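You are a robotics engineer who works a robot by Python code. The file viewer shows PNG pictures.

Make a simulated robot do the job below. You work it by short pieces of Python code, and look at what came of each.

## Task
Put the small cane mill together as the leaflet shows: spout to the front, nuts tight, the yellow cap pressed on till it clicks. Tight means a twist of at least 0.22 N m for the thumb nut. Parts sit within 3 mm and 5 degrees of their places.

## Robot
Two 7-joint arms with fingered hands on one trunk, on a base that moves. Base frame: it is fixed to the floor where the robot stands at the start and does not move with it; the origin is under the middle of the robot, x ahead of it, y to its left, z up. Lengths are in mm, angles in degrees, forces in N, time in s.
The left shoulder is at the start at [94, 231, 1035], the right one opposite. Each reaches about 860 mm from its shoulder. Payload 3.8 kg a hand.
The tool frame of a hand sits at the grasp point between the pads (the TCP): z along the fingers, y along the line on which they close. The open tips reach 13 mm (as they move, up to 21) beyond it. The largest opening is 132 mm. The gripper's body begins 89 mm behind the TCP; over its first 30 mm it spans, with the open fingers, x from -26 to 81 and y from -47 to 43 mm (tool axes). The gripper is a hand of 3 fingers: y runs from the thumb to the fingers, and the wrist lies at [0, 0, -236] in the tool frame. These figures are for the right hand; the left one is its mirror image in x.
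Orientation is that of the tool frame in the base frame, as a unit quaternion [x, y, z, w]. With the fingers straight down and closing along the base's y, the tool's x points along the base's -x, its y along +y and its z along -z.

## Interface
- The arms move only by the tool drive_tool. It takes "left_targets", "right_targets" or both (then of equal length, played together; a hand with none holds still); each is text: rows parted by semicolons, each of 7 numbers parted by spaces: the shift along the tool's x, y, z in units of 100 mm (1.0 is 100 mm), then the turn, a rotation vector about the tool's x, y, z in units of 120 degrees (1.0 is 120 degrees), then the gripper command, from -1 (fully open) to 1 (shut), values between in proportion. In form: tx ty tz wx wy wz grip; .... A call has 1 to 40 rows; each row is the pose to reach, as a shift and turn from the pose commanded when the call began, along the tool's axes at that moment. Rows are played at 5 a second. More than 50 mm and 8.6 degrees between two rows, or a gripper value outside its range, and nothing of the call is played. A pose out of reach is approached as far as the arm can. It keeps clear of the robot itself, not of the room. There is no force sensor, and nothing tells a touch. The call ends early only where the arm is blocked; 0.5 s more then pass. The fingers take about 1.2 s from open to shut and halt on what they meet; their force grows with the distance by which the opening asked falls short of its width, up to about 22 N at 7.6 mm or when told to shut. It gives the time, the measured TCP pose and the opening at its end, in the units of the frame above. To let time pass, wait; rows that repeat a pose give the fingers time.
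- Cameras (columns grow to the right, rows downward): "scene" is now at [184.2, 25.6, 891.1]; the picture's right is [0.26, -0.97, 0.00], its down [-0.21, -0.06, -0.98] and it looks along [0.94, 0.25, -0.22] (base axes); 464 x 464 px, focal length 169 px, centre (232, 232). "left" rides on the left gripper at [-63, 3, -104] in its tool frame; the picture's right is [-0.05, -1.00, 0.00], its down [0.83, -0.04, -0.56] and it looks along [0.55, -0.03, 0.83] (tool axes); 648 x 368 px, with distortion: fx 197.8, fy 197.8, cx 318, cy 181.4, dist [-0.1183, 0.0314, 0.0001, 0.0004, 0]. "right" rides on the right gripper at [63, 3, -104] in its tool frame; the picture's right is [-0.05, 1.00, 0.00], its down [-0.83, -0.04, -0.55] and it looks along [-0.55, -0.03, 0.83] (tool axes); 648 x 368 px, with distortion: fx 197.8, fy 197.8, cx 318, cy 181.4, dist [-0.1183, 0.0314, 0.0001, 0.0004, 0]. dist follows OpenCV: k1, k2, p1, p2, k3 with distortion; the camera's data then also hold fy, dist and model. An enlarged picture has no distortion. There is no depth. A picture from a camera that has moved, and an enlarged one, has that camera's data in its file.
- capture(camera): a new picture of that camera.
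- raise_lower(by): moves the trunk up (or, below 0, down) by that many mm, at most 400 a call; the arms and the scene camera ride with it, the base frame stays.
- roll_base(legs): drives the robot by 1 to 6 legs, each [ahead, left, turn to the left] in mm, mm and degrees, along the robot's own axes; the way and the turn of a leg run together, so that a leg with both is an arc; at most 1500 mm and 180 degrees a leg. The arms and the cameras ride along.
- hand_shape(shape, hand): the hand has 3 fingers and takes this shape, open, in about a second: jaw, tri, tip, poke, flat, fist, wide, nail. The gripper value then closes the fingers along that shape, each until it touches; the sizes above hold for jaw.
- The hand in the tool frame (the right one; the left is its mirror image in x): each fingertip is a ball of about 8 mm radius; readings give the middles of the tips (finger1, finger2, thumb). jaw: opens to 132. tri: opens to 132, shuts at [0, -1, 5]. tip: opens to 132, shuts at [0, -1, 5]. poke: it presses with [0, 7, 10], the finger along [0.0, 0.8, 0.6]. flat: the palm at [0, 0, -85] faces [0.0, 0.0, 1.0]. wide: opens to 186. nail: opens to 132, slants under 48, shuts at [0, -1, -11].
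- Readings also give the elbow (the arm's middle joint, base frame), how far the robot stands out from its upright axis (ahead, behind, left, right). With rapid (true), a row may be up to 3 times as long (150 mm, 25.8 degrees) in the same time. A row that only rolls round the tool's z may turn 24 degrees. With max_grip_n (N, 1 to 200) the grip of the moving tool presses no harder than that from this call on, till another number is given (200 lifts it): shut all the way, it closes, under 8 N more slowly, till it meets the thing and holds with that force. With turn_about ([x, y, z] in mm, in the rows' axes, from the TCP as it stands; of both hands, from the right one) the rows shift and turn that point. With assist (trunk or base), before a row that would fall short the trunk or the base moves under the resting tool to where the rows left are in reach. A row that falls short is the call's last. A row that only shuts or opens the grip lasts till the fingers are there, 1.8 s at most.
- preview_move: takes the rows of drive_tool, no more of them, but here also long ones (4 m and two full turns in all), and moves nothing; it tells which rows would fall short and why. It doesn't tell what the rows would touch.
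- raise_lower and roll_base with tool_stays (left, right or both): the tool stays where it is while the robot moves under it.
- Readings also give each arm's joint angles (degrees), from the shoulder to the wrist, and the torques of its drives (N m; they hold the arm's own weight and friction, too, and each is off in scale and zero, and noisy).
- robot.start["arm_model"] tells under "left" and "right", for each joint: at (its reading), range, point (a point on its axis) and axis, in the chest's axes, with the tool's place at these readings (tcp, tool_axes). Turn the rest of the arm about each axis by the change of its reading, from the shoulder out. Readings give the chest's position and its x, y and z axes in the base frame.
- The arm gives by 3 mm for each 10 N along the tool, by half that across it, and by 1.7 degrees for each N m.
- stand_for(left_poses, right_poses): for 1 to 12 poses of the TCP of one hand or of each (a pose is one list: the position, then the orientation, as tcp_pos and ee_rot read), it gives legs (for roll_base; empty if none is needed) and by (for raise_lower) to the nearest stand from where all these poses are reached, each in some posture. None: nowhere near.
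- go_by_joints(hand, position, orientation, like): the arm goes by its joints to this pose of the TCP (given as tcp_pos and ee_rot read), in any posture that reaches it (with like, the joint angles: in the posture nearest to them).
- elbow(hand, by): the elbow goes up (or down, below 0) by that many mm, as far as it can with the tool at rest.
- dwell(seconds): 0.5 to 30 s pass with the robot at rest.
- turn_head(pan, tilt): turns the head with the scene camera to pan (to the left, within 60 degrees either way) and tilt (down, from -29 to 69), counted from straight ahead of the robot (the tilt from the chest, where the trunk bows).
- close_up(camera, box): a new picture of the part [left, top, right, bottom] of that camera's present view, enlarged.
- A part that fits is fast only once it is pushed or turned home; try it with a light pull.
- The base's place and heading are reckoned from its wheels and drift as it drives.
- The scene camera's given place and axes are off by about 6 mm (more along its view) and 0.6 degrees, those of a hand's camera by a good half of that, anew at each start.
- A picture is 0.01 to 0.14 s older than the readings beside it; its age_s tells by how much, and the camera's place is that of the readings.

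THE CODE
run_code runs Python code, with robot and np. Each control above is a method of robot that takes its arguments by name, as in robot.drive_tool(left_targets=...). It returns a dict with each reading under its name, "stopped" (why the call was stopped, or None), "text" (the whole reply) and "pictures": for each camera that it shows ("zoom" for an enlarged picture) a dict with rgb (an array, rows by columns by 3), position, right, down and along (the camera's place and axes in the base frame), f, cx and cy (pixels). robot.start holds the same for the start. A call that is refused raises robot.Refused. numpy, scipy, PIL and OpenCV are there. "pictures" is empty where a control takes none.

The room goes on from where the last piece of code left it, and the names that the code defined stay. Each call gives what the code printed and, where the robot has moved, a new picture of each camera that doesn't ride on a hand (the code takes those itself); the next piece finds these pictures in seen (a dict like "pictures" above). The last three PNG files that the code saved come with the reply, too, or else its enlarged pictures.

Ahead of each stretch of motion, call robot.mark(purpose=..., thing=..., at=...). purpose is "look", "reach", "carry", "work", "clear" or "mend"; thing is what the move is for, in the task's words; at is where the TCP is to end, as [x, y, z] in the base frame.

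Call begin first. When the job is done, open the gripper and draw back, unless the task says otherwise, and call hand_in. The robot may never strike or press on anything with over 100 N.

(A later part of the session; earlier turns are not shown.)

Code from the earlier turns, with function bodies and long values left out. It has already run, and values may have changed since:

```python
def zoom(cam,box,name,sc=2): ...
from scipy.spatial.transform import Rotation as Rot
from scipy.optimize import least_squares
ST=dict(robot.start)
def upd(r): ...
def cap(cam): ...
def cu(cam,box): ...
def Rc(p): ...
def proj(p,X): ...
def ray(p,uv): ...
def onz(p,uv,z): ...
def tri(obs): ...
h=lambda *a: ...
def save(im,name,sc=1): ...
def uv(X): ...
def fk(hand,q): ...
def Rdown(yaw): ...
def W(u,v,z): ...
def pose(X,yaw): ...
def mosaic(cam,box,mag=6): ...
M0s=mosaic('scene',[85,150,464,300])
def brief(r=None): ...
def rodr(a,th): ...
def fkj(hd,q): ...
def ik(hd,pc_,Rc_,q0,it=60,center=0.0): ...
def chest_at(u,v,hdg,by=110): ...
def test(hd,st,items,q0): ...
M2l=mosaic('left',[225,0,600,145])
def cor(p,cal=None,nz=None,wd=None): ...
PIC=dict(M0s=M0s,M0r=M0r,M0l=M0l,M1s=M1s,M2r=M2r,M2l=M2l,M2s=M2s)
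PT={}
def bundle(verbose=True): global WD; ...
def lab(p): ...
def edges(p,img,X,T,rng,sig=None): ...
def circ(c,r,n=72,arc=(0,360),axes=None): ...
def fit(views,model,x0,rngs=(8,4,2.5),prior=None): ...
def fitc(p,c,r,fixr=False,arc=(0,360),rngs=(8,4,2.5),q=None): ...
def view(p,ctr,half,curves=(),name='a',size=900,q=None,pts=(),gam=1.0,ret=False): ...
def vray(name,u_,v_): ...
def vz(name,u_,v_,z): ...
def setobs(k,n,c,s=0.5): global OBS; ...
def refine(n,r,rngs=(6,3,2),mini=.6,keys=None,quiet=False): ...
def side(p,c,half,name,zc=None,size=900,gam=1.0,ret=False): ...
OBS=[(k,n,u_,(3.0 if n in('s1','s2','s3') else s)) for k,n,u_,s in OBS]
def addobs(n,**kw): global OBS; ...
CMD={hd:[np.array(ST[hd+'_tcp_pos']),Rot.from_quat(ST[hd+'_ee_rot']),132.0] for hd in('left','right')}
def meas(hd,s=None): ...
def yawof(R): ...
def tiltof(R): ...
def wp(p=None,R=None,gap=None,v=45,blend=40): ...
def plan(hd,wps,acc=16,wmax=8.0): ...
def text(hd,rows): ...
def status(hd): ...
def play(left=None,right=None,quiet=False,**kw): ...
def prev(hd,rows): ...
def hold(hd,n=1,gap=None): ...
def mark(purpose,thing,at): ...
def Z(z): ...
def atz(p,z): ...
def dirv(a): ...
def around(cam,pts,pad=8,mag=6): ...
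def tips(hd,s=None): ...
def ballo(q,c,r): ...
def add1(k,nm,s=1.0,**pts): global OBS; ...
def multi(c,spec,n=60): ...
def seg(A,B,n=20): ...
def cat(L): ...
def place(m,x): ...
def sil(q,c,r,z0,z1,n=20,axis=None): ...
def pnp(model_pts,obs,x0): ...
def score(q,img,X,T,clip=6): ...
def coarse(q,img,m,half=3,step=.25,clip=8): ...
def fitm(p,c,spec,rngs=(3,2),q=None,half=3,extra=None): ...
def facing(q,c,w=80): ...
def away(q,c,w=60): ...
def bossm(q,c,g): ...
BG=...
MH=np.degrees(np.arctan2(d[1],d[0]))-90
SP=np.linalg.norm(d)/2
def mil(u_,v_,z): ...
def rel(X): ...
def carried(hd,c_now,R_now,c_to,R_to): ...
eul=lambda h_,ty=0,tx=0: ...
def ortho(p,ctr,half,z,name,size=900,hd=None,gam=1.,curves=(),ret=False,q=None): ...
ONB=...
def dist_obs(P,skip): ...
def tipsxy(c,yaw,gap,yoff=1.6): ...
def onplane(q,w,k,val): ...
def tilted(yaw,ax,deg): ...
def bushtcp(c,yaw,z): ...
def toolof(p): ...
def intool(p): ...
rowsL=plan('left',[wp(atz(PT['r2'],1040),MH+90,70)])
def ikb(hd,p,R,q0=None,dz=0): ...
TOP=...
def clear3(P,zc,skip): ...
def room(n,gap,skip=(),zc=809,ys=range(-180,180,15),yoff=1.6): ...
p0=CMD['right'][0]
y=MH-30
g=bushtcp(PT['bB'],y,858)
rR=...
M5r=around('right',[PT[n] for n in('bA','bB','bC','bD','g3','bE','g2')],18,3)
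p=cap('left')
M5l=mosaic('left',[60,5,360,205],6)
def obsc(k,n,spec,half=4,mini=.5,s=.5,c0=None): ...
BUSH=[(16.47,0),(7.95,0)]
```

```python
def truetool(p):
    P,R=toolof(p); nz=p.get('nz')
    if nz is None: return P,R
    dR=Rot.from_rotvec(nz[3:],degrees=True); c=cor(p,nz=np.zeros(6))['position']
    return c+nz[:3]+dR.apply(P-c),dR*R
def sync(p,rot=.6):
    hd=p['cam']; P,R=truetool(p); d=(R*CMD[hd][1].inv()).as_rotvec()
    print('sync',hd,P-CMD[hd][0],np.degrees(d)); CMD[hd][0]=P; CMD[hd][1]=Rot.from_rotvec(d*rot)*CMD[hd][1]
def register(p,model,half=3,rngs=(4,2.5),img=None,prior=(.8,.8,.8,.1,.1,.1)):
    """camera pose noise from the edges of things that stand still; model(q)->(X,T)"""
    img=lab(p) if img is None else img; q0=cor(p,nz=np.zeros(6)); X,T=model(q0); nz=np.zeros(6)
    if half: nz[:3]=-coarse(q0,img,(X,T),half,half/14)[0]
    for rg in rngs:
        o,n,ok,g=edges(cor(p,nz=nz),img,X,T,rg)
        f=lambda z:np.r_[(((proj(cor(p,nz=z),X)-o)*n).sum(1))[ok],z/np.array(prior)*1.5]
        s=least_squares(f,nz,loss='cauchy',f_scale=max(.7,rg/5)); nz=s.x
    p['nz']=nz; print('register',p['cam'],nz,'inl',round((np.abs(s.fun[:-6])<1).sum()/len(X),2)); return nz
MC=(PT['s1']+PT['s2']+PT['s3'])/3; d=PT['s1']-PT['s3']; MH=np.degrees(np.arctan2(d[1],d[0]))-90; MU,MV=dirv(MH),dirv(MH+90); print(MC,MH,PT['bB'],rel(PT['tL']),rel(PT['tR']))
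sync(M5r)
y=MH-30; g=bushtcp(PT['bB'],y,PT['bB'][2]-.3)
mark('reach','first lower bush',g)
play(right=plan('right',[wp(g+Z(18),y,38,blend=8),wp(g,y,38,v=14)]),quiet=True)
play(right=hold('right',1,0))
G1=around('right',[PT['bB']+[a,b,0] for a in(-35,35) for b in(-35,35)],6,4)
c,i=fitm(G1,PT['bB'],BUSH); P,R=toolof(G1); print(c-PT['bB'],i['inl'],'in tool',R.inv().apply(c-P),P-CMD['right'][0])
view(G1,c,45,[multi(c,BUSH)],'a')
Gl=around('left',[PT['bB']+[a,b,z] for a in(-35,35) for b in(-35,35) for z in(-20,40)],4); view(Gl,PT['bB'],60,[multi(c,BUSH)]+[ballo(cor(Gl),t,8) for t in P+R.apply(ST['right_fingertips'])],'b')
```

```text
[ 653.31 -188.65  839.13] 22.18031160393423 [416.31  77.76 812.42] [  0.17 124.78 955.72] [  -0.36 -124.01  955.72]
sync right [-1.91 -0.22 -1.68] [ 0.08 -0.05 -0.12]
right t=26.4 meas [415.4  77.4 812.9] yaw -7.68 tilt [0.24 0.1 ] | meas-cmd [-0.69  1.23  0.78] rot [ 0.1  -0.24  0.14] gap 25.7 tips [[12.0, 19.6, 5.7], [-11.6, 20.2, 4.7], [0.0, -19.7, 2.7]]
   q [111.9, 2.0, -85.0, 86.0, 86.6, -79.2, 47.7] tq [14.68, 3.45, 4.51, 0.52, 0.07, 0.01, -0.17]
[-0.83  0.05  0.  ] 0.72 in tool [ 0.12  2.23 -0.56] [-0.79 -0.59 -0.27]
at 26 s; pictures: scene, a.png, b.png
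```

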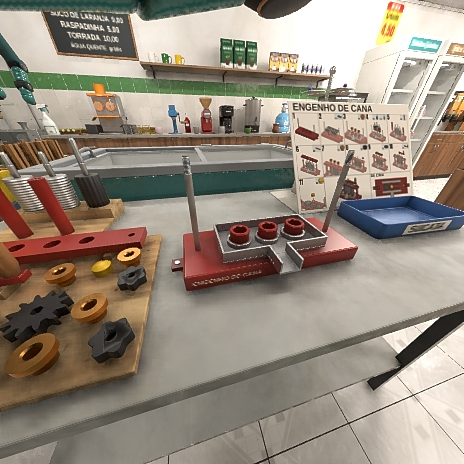

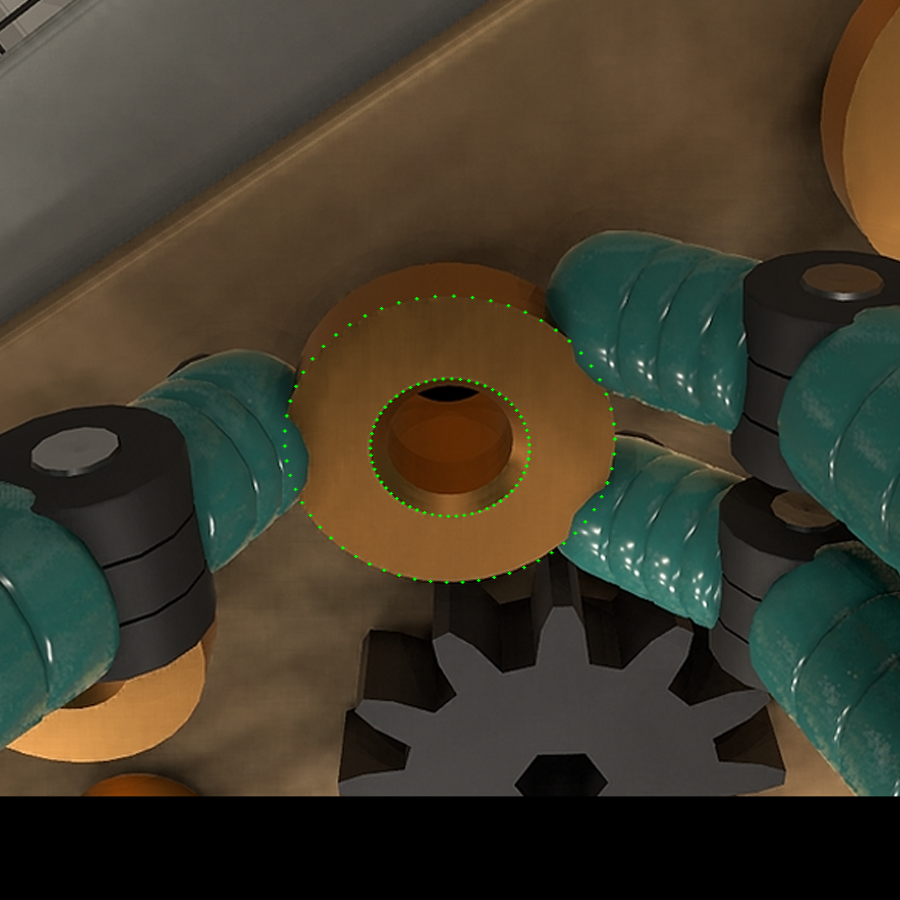

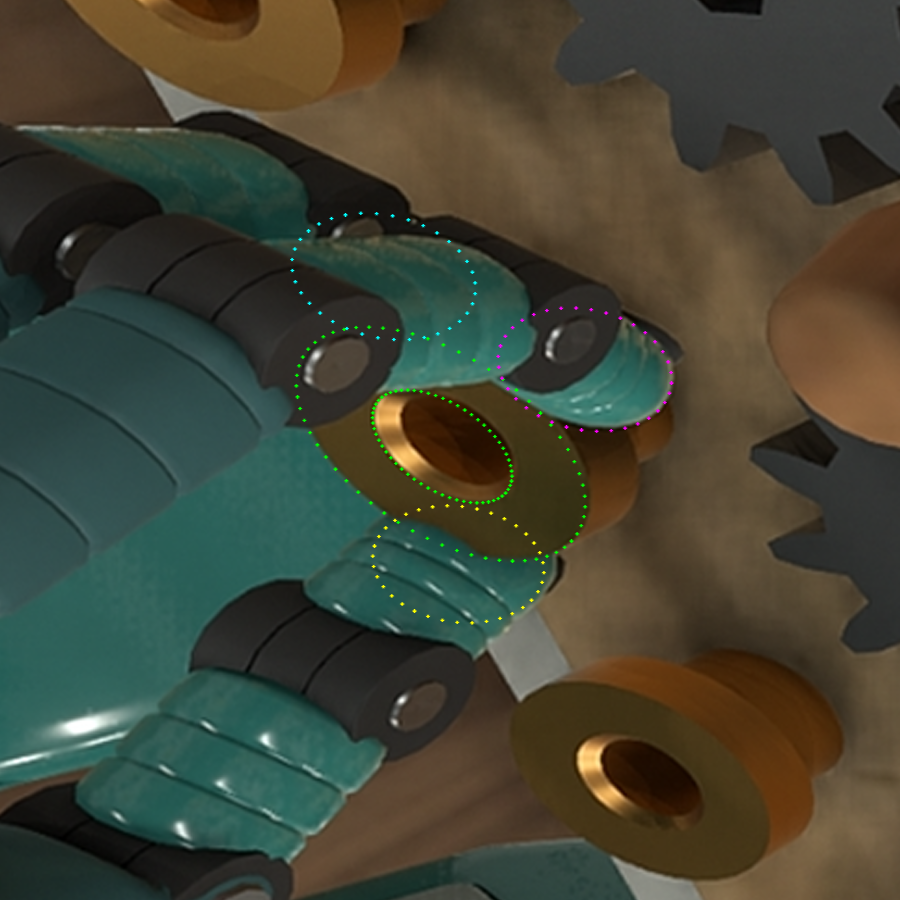

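```python
def carry_to(hd,c,off,yaw,zfly,lift_v=25,gap=0,via=(),blend=70):
    """rows that take the held part (off: its place in the tool) to c"""
    p0=CMD[hd][0]; R=Rdown(yaw); t=np.array(c)-R.apply(off)
    return plan(hd,[wp(p0+Z(25),CMD[hd][1],gap,v=lift_v,blend=8),wp(atz(p0,zfly),None,gap,blend=blend)]+[wp(v_,None,gap,blend=blend) for v_ in via]+[wp(atz(t,zfly),R,gap,blend=45),wp(t,R,gap,v=35)])
ZB=MC[2]
off=np.array([.1,2.2,-.6]); y=MH-45
mark('carry','first lower bush',mil(0,SP,ZB+8))
p0=CMD['right'][0]; t=mil(0,SP,ZB+34)-Rdown(y).apply(off)
rows=plan('right',[wp(p0+Z(25),CMD['right'][1],0,v=25,blend=10),wp(mil(-70,270,1000),None,0,blend=80),wp(atz(t,1000),y,0,blend=25),wp(t,y,0,v=40)])
play(right=rows)
def inhand(p,model,x0,rngs=(10,5,2.5),prior=None,img=None):
    q=intool(p); x,i=fit([(q,lab(p) if img is None else img)],lambda x,i:model(q,x),x0,rngs,prior=prior); return x,i,q
def tplace(m,x):
    """part (z up) in the tool frame: x = position, tilt about the tool's x and y, turn"""
    R=Rot.from_rotvec([x[3],x[4],0],degrees=True)*Rot.from_euler('z',x[5] if len(x)>5 else 0,degrees=True)*Rot.from_quat([0,1,0,0]); return R.apply(m[0])+np.array(x[:3]),R.apply(m[1])
def bush_in(p,x0=(0,2,-.5,0,0)):
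    m=cat([multi([0,0,0],[(16.47,0),(7.95,0)],90),multi([0,0,0],[(16.47,-8,(125,235)if p['cam']=='right' else(-55,55)),(6.3,-1.9,(-60,60)if p['cam']=='right' else(120,240))],30)])
    x,i,q=inhand(p,lambda q,x:tplace(m,x),x0,(16,8,4,2.5),prior=[3,3,3,4,4]); print('bush in tool',x,i['inl'],i['med']); return x,tplace(m,x),q
def bosses(q,ks=(1,0,-1)): return cat([multi(mil(0,k*SP,ZB),[(BG[0],0),(BG[1],0),(BG[2],-BG[3],facing(q,mil(0,k*SP,0))),(BG[4],-BG[5],away(q,mil(0,k*SP,0)))],40) for k in ks])
H=around('right',[mil(a,b,ZB) for a in(-25,25) for b in(-75,75)]+[t+[a,b,0] for a in(-20,20) for b in(-20,20)],4,4)
x,m,q=bush_in(H); view(H,x[:3],40,[m],'a',q=q)
register(H,bosses); view(H,mil(0,25,ZB),80,[bosses(cor(H))],'b',gam=.7)
P,R=truetool(H); print('bush bottom',rel(P+R.apply(tplace((np.array([[0,0,-22.]]),np.zeros((1,3))),x)[0][0])))
```

```text
right t=29.8 meas [ 633.9 -141.5  872.3] yaw -22.26 tilt [0.02 0.11] | meas-cmd [ 0.88  1.31 -0.23] rot [ 0.11 -0.02  0.56] gap 25.0 tips [[12.0, 19.6, 5.7], [-11.6, 20.2, 4.7], [-0.3, -18.9, 3.1]]
   q [99.6, 54.2, -74.6, 116.4, 88.4, -85.7, 39.1] tq [16.15, 3.95, 4.5, 0.16, 0.01, 0.11, -0.19]
bush in tool [ 0.33  2.33 -0.8   1.92 -0.25] 0.78 0.11
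register right [ 1.49 -0.57 -0.6  -0.02  0.   -0.16] inl 0.44
bush bottom [  1.21  49.92 850.39]
at 30 s; pictures: scene, a.png, b.png
```

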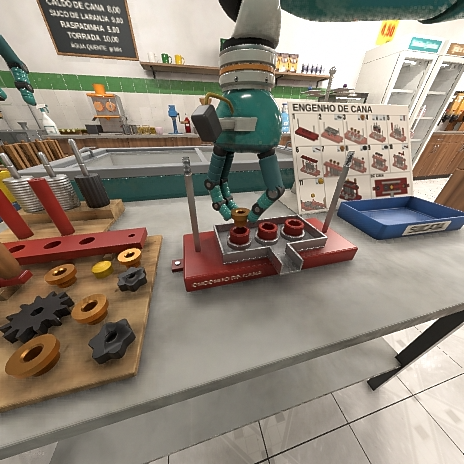

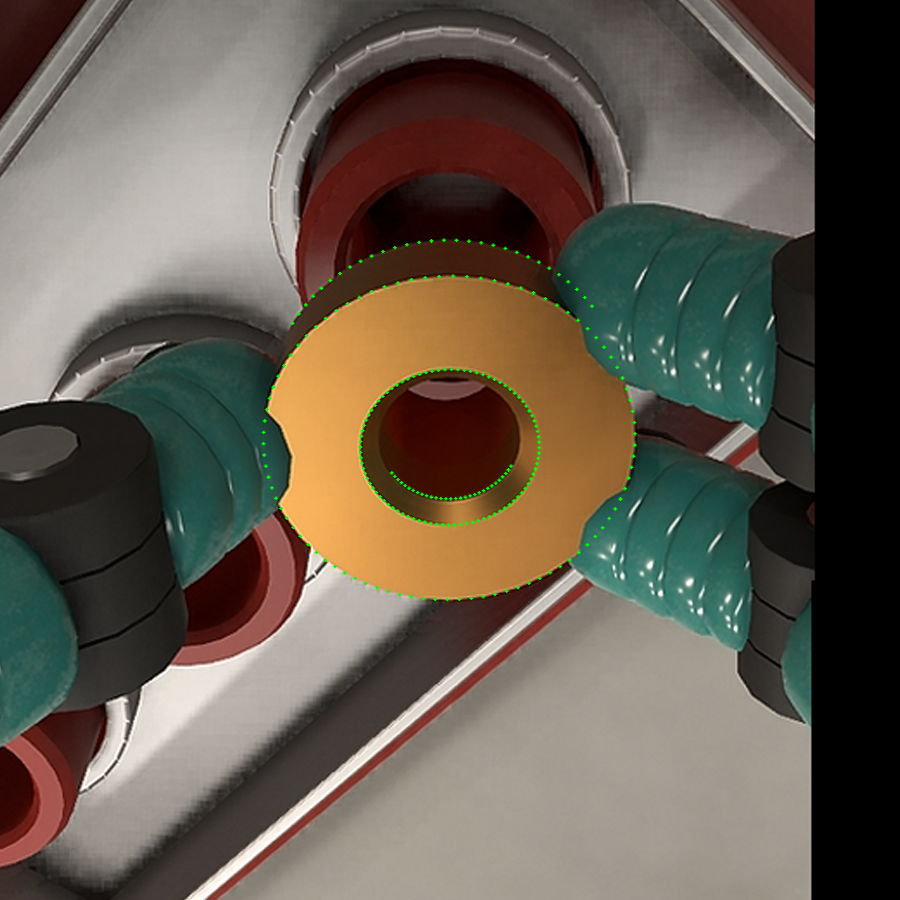

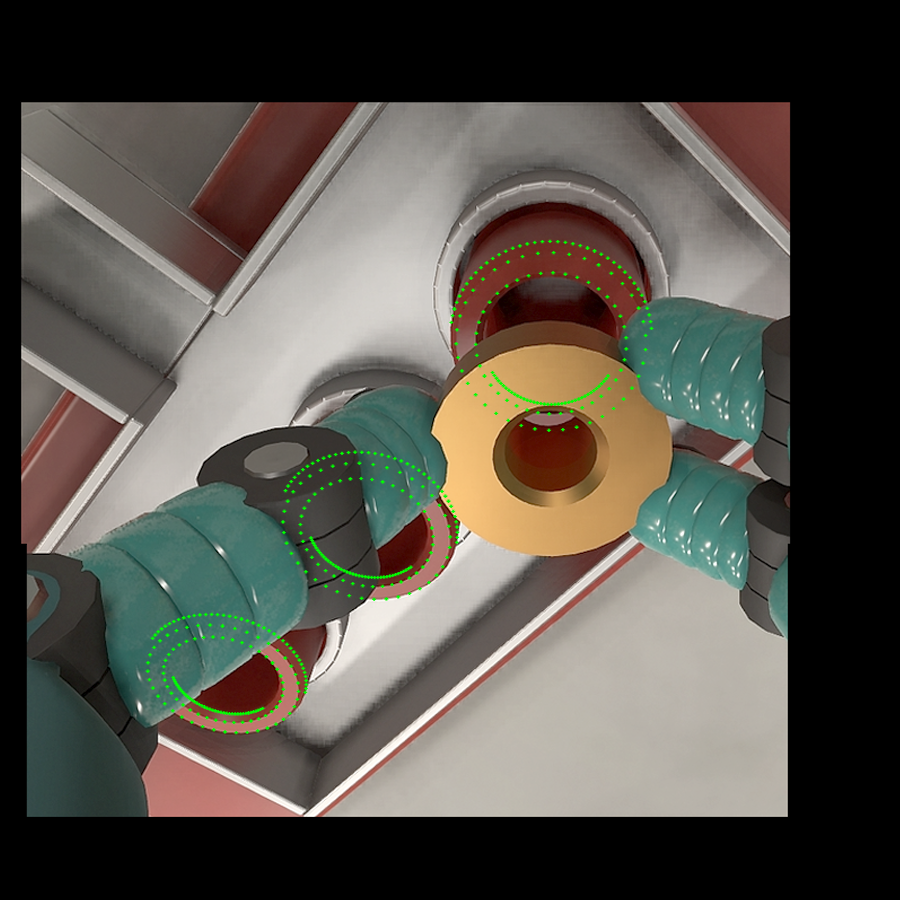

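```python
def part_world(p,x):
    P,R=truetool(p); Rp=R*Rot.from_rotvec([x[3],x[4],0],degrees=True)*Rot.from_euler('z',x[5] if len(x)>5 else 0,degrees=True)*Rot.from_quat([0,1,0,0]); return P+R.apply(x[:3]),Rp
def wplace(m,c,R): return R.apply(m[0])+c,R.apply(m[1])
def rods(q,z0=815,z1=932): return cat([sil(q,mil(0,k*124.4,0),4.8,z0,z1,14) for k in(1,-1)])
S=around('scene',[mil(0,k,z) for k in(135,-135) for z in(810,900)],6)
register(S,lambda q:cat([bosses(q),rods(q,835,895)]))
c,Rp=part_world(H,x)
mm=wplace(multi([0,0,0],[(16.47,0),(16.47,-8),(11,-20.5),(10,-22)]),c,Rp)
view(S,mil(0,40,850),50,[bosses(cor(S)),mm],'a',gam=.7)
```

```text
register scene [ 1.25 -0.17 -0.92 -0.   -0.01  0.  ] inl 0.84
at 30 s; pictures: a.png
```

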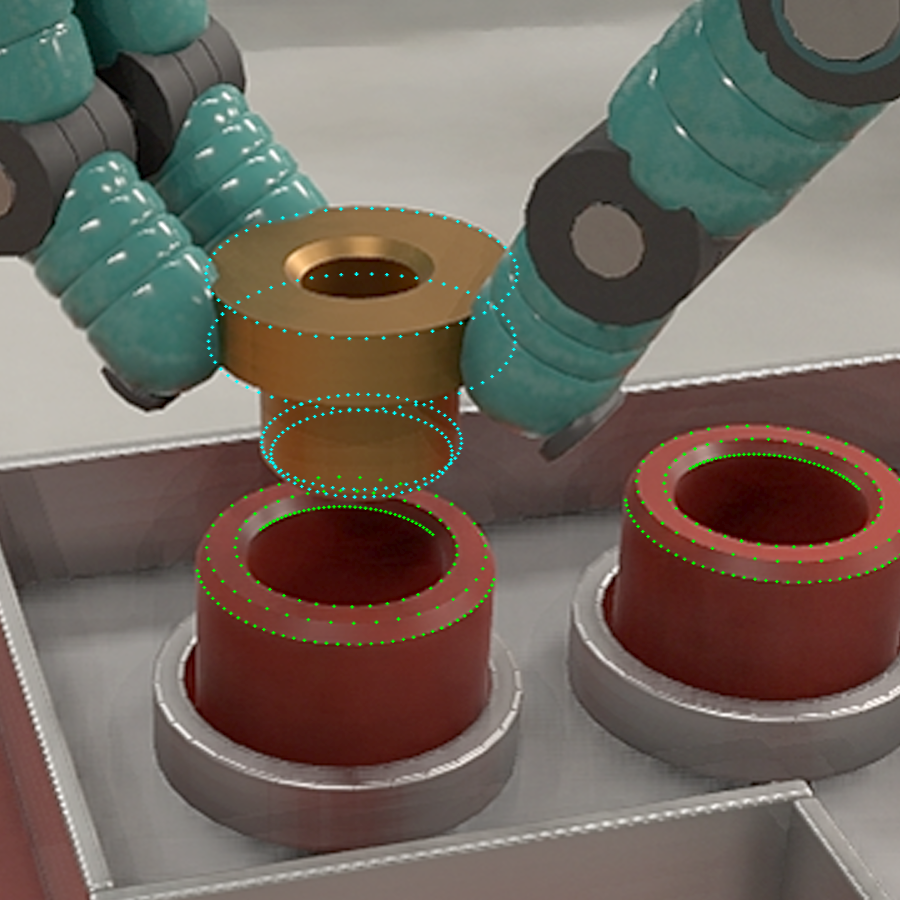

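```python
def upright(Rp):
    z=Rp.apply([0,0,1.]); ax=np.cross(z,[0,0,1.]); return Rot.from_rotvec(ax/max(np.linalg.norm(ax),1e-9)*np.arccos(np.clip(z[2],-1,1)))*Rp
def insert(hd,c,Rp,tgt,d_align,v=8,push=.7,Rto=None,gap=0):
    """c: seen place of the part's reference point, tgt: its seat; aligned d_align above the seat, then straight down"""
    p1,R1=carried(hd,c,Rp,tgt+Z(d_align),upright(Rp) if Rto is None else Rto)
    return plan(hd,[wp(p1,R1,gap,v=8,blend=1),wp(p1-Z(d_align+push),R1,gap,v=v)])
sync(H)
tgt=mil(0,SP,ZB+8)
play(right=insert('right',c,Rp,tgt,18))
mark('clear','first lower bush',CMD['right'][0]+Z(30))
play(right=hold('right',1,40),quiet=True)
def seat_check(k,z,name='a'):
    S=around('scene',[mil(0,j,zz) for j in(135,-135) for zz in(810,880)],4)
    register(S,lambda q:cat([rods(q,835,880)]+[sil(q,mil(0,j*SP,0),16.84,826,836,6) for j in(1,0,-1)]+[bosses(q,[j for j in(1,0,-1) if j not in DONE and j!=k])] if len(DONE)<2 else [rods(q,835,880)]+[sil(q,mil(0,j*SP,0),16.84,826,836,6) for j in(1,0,-1)]),half=0,rngs=(6,3))
    q=cor(S); xx,i=fit([(q,lab(S))],lambda x,i:multi(x,BUSH),mil(0,k*SP,z),(8,4,2.5),prior=[.3,.3,3]); print('bush top',rel(xx),i['inl'])
    view(S,mil(0,k*SP,z),50,[multi(mil(0,k*SP,z),BUSH)],name,gam=.7)
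DONE=[]
seat_check(1,ZB+8); DONE.append(1); del ONB['bB']
```

```text
sync right [ 2.2  -0.76 -0.96] [0.12 0.08 0.38]
right t=30.9 meas [ 631.7 -141.9  848.1] yaw -22.37 tilt [0.38 1.33] | meas-cmd [-1.5   1.1   2.55] rot [-0.5   0.15  0.22] gap 24.8 tips [[12.0, 19.6, 5.7], [-11.9, 19.7, 5.1], [-0.1, -20.6, 3.2]]
   q [96.8, 53.7, -75.8, 117.1, 84.2, -83.0, 39.7] tq [15.26, 3.64, 4.79, 1.21, 0.05, 0.17, -0.24]
register scene [ 1.1  -0.23 -0.83  0.01 -0.   -0.  ] inl 0.74
bush top [  0.7   51.78 846.7 ] 0.87
at 32 s; pictures: scene, a.png
```

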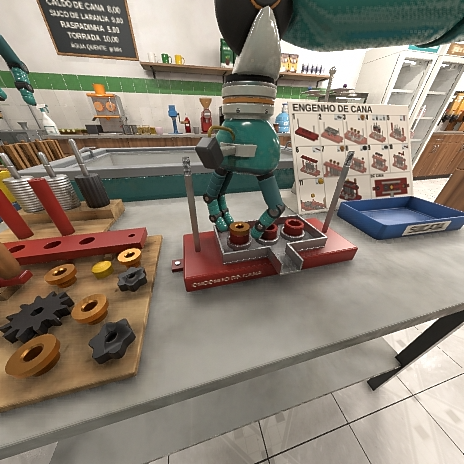

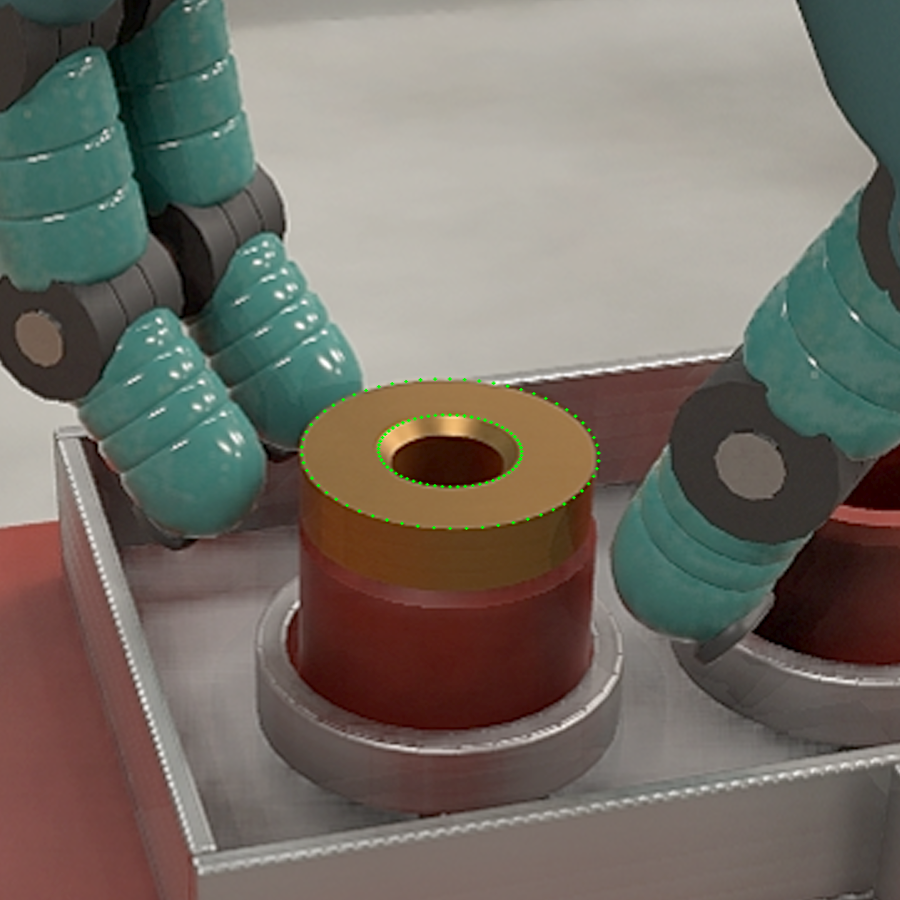

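```python
KF={hd:dict(P=np.eye(3)*np.radians(.3)**2,last=None) for hd in('left','right')}
KF['right']['last']=CMD['right'][0].copy()
def sync(p):
    hd=p['cam']; P,R=truetool(p); k=KF[hd]; d=(R*CMD[hd][1].inv()).as_rotvec(); e=P-CMD[hd][0]
    Hm=[np.eye(3)];z=[d];N=[np.radians(.35)**2]*3
    if k['last'] is not None:
        a=CMD[hd][0]-k['last']; Hm.append(np.array([[0,a[2],-a[1]],[-a[2],0,a[0]],[a[1],-a[0],0]]));z.append(e);N+=[1.0]*3
    Hm=np.vstack(Hm);K=k['P']@Hm.T@np.linalg.inv(Hm@k['P']@Hm.T+np.diag(N));x=K@np.concatenate(z);k['P']=(np.eye(3)-K@Hm)@k['P']+np.eye(3)*np.radians(.03)**2
    print('sync',hd,e,np.degrees(d),'->',np.degrees(x)); CMD[hd][0]=P; CMD[hd][1]=Rot.from_rotvec(x)*CMD[hd][1]; k['last']=P.copy()
def hover_bush(hd,n,yaw,zfly=995,up=30,gap=38,via=None):
    p0=CMD[hd][0]; g=bushtcp(PT[n],yaw,PT[n][2]+up); mark('reach','bush',atz(g,812))
    return plan(hd,[wp(p0+Z(25),CMD[hd][1],CMD[hd][2],v=30,blend=10),wp(atz(p0,zfly),None,gap,blend=30),wp(mil(-50,230,zfly) if via is None else via,None,gap,blend=80),wp(g+Z(50),yaw,gap,blend=40),wp(g,yaw,gap)])
def see_bush(hd,n,name='a'):
    H=around(hd,[PT[n]+[a,b,0] for a in(-25,25) for b in(-25,25)],3,4)
    register(H,lambda q:multi(PT[n],BUSH),half=5,prior=(2,2,.6,.05,.05,.05)); sync(H)
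    view(H,PT[n],45,[multi(PT[n],BUSH)],name); return H
y=MH-60
play(right=hover_bush('right','bC',y))
H=see_bush('right','bC')
```

```text
right t=35.3 meas [434.   30.7 846.8] yaw -37.70 tilt [-0.22 -0.29] | meas-cmd [-0.65  2.18  4.4 ] rot [-0.29  0.22  0.12] gap 38.0 tips [[11.8, 26.3, 5.6], [-12.0, 27.1, 5.6], [-0.2, -27.8, 4.2]]
   q [113.2, 11.6, -83.3, 98.9, 89.0, -80.7, 81.2] tq [14.86, 4.45, 4.17, 0.38, 0.01, 0.12, -0.12]
register right [-0.02 -0.19  0.22 -0.   -0.   -0.  ] inl 0.96
sync right [0.1  1.34 4.15] [-0.22  0.27  0.06] -> [ 0.21  0.46 -0.11]
at 35 s; pictures: scene, a.png
```

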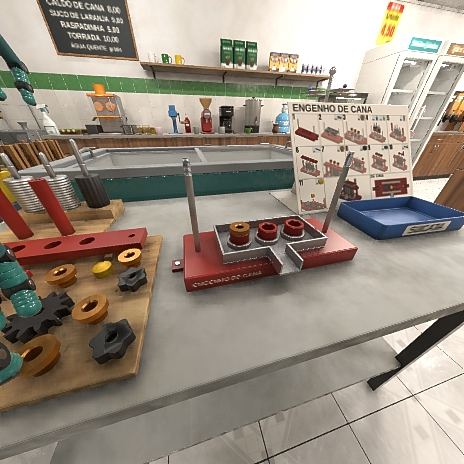

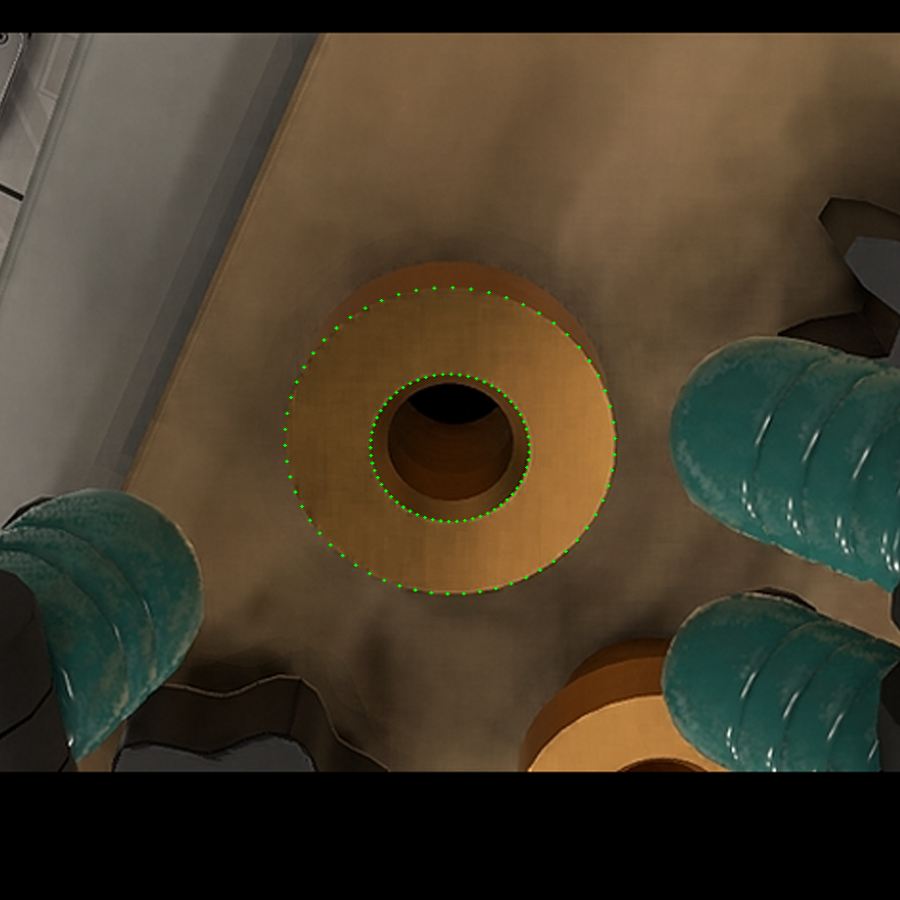

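```python
def grip_bush(hd,n,yaw,gap=38,dz=-.3):
    g=bushtcp(PT[n],yaw,PT[n][2]+dz)
    play(**{hd:plan(hd,[wp(g+Z(16),yaw,gap,v=20,blend=6),wp(g,yaw,gap,v=14)])},quiet=True)
    play(**{hd:hold(hd,1,0)})
    G=around(hd,[PT[n]+[a,b,0] for a in(-22,22) for b in(-22,22)],3,4); x,m,q=bush_in(G); view(G,x[:3],35,[m],'a',q=q); return x
def carry_bush(hd,x,k,yaw,ztop,zfly=1000):
    p0=CMD[hd][0]; t=mil(0,k*SP,ztop)-Rdown(yaw).apply(x[:3])
    return plan(hd,[wp(p0+Z(25),CMD[hd][1],0,v=25,blend=10),wp(atz(p0+(t-p0)*.22,zfly),None,0,blend=80),wp(atz(t,zfly),yaw,0,blend=25),wp(t,yaw,0,v=40)])
x=grip_bush('right','bC',y)
if abs(ST['right_finger_gap']-25.3)<2.5:
    mark('carry','second lower bush',mil(0,0,ZB+8)); y=MH-65
    play(right=carry_bush('right',x,0,y,ZB+32)); del ONB['bC']
    H=around('right',[mil(a,b,ZB) for a in(-25,25) for b in(-75,75)]+[CMD['right'][0]+[a,b,0] for a in(-20,20) for b in(-20,20)],4,4)
    x,m,q=bush_in(H,x); view(H,x[:3],40,[m],'a',q=q)
    mod=lambda q:cat([bosses(q,(0,-1)),multi(mil(0,SP,ZB+8),BUSH)])
    register(H,mod); view(H,mil(0,0,ZB),80,[mod(cor(H))],'b',gam=.7)
    c,Rp=part_world(H,x); print('bush bottom',rel(c+Rp.apply([0,0,-22])))
```

```text
right t=37.6 meas [434.2  29.5 810.6] yaw -37.70 tilt [ 0.18 -0.18] | meas-cmd [-0.45  0.98 -1.5 ] rot [-0.18 -0.18  0.12] gap 23.7 tips [[12.4, 20.0, 5.2], [-12.0, 19.4, 5.1], [0.2, -19.1, 4.4]]
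   q [110.1, 10.1, -86.7, 97.8, 84.9, -78.4, 81.6] tq [15.03, 3.3, 5.04, 0.55, 0.04, 0.05, -0.14]
bush in tool [ 0.17  2.8  -2.81  1.37  0.33] 0.82 0.13
right t=41.1 meas [ 650.1 -191.1  869.5] yaw -42.81 tilt [ 0.26 -0.59] | meas-cmd [-1.42 -0.28  1.19] rot [-0.59 -0.26  0.  ] gap 23.7 tips [[12.4, 20.0, 5.2], [-12.0, 19.4, 5.1], [0.2, -19.1, 4.4]]
   q [97.8, 62.7, -74.8, 120.6, 88.6, -84.6, 55.0] tq [14.83, 4.94, 5.03, 0.46, 0.04, 0.08, -0.2]
bush in tool [ 0.23  2.92 -3.05  1.35  0.5 ] 0.83 0.1
register right [-0.36 -1.61 -1.33  0.   -0.   -0.1 ] inl 0.52
bush bottom [ -0.19  -0.67 849.15]
at 41 s; pictures: scene, a.png, b.png
```

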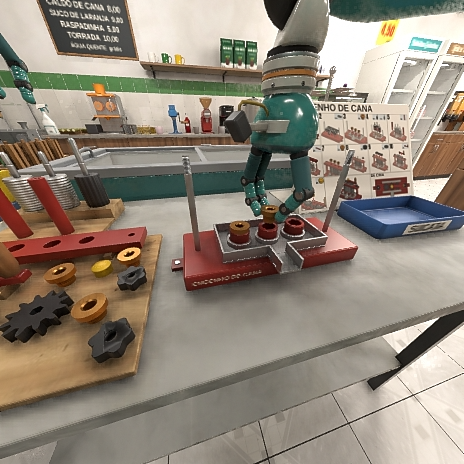

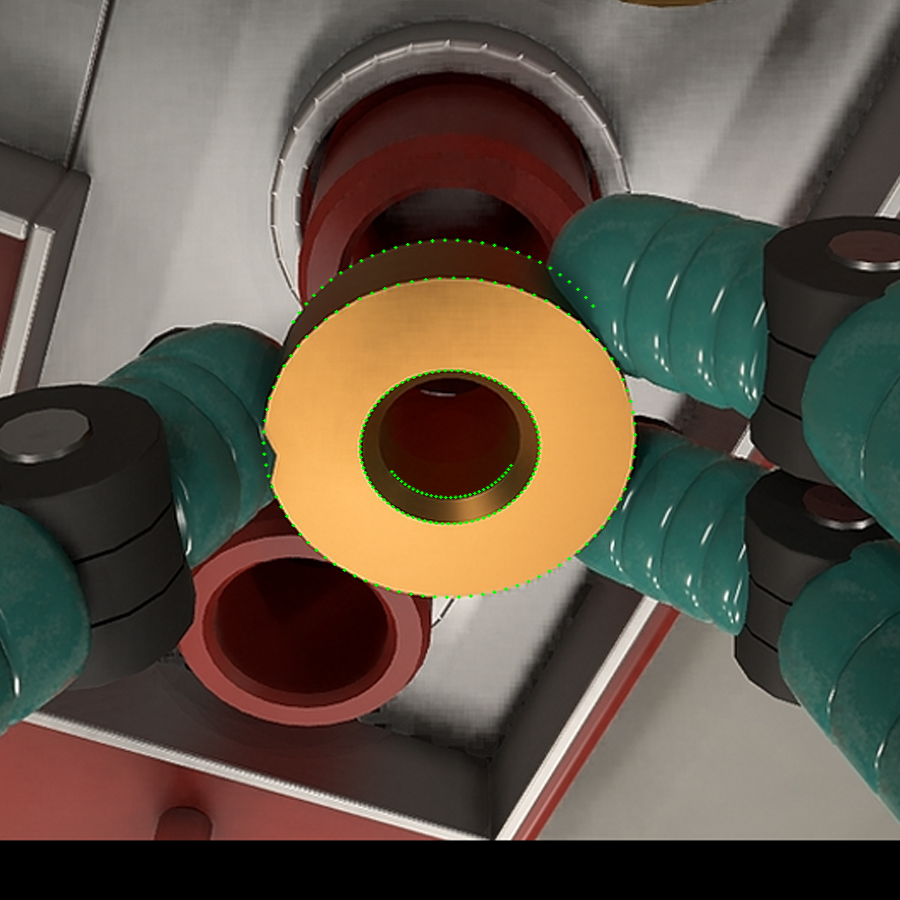

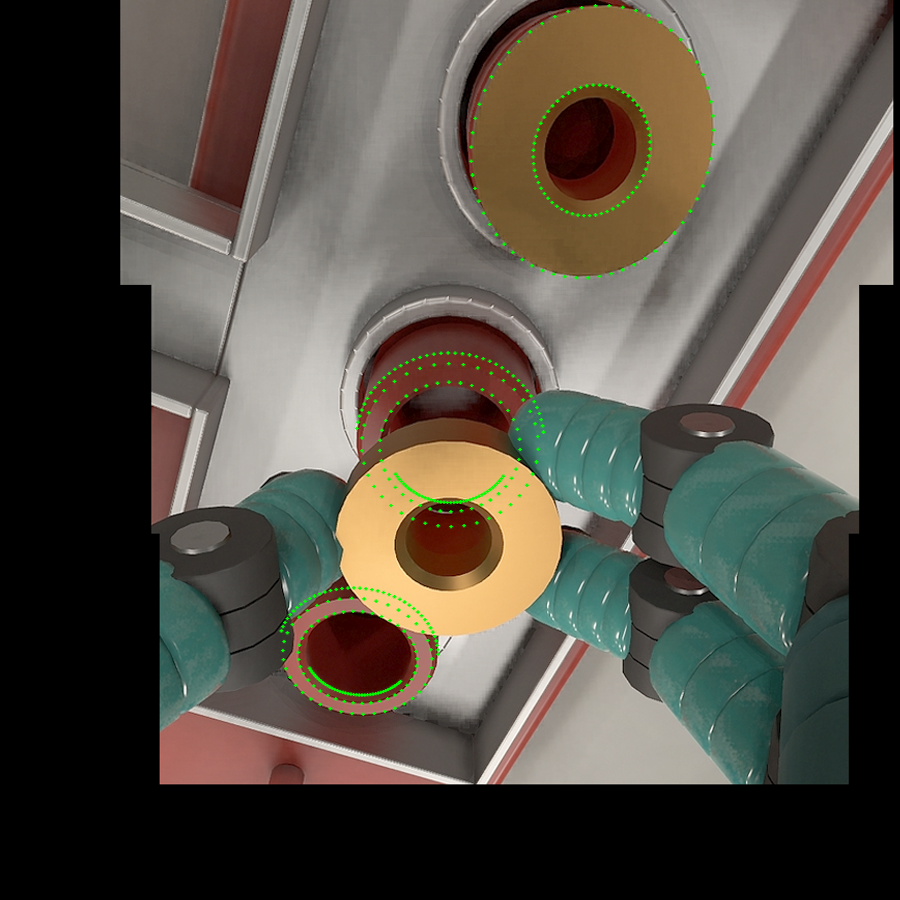

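```python
sync(H)
play(right=insert('right',c,Rp,mil(0,0,ZB+8),17,push=-1.0))
mark('clear','second lower bush',CMD['right'][0]+Z(30))
play(right=hold('right',1,38),quiet=True)
seat_check(0,ZB+8); DONE.append(0)
room('bD',37);room('bE',37)
```

```text
sync right [ 0.41 -0.42 -0.22] [-0.44 -0.36 -0.03] -> [-0.04 -0.02 -0.  ]
right t=42.0 meas [ 650.8 -188.8  846.3] yaw -42.82 tilt [1.34 0.58] | meas-cmd [-0.76  2.1   1.29] rot [-0.46 -0.39  0.  ] gap 23.7 tips [[12.4, 20.0, 5.2], [-12.0, 19.4, 5.1], [0.2, -19.1, 4.4]]
   q [95.1, 62.4, -75.9, 121.4, 84.2, -82.1, 55.9] tq [14.84, 3.82, 4.29, 0.54, 0.05, 0.11, -0.21]
register scene [ 1.23 -0.14 -0.75  0.    0.02 -0.01] inl 0.54
bush top [  0.07  -0.01 846.77] 0.88
bD without () -180:-1 -165:1 -150:0 -135:3 -120:3 -105:0 -90:1 -75:0 -60:-4 -45:-5 -30:-2 -15:2 0:-1 15:-1 30:1 45:0 60:0 75:3 90:-3 105:-5 120:-3 135:-1 150:-4 165:-4
bE without () -180:-2 -165:3 -150:-2 -135:-3 -120:-2 -105:-4 -90:-7 -75:-6 -60:-4 -45:1 -30:3 -15:4 0:-1 15:-3 30:-1 45:-4 60:-6 75:-6 90:-4 105:-5 120:-7 135:-5 150:-2 165:-3
at 43 s; pictures: scene, a.png
```

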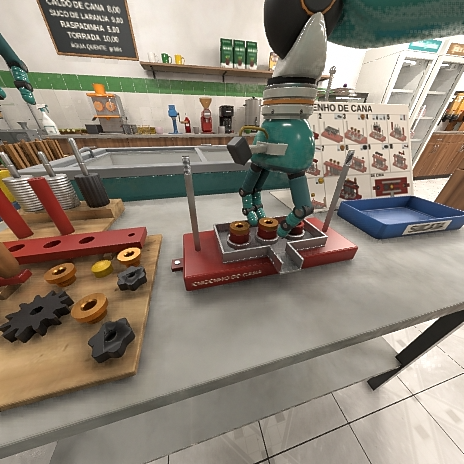

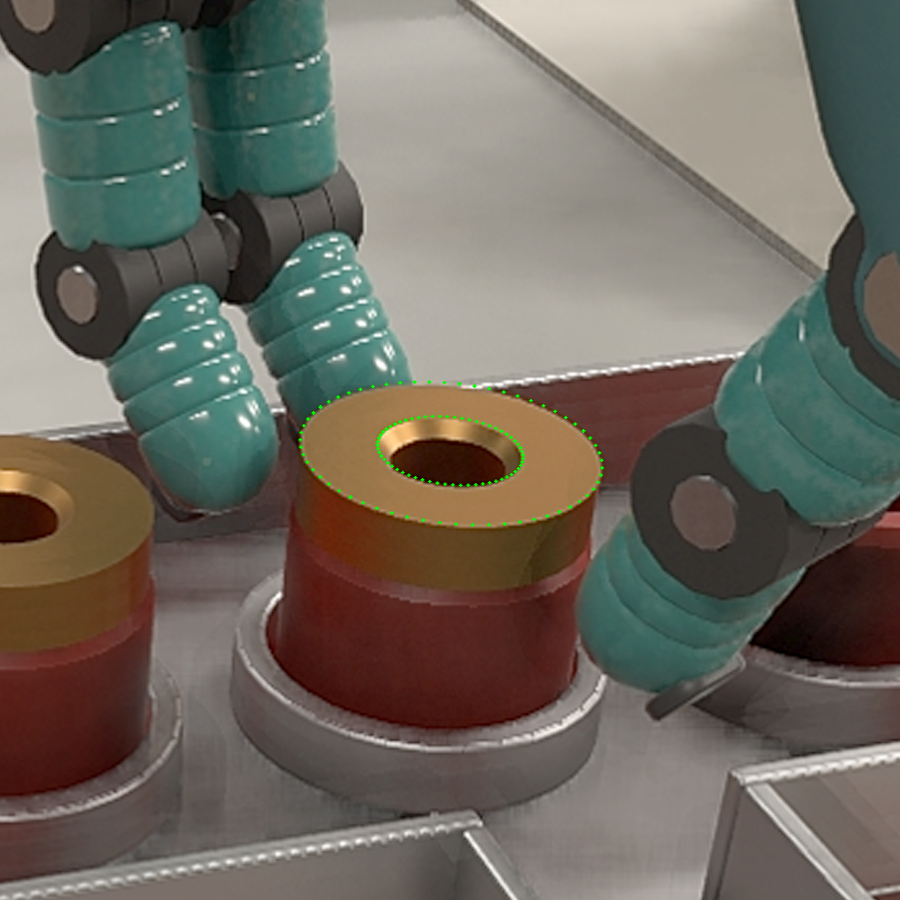

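```python
ortho(M5r,PT['g3'],35,PT['g3'][2],'a',gam=.6); ortho(M2l,PT['n2'],25,PT['n2'][2],'b',gam=.6); side(M0s,PT['n1'],28,'c',800,gam=.6)
print(PT['g3'],PT['n1'],PT['n2'],PT['bD'])
```

```text
[475.03  82.16 803.41] [460.75 -28.04 807.31] [539.37   4.32 807.32] [485.77  18.37 812.41]
at 43 s; pictures: a.png, b.png, c.png
```

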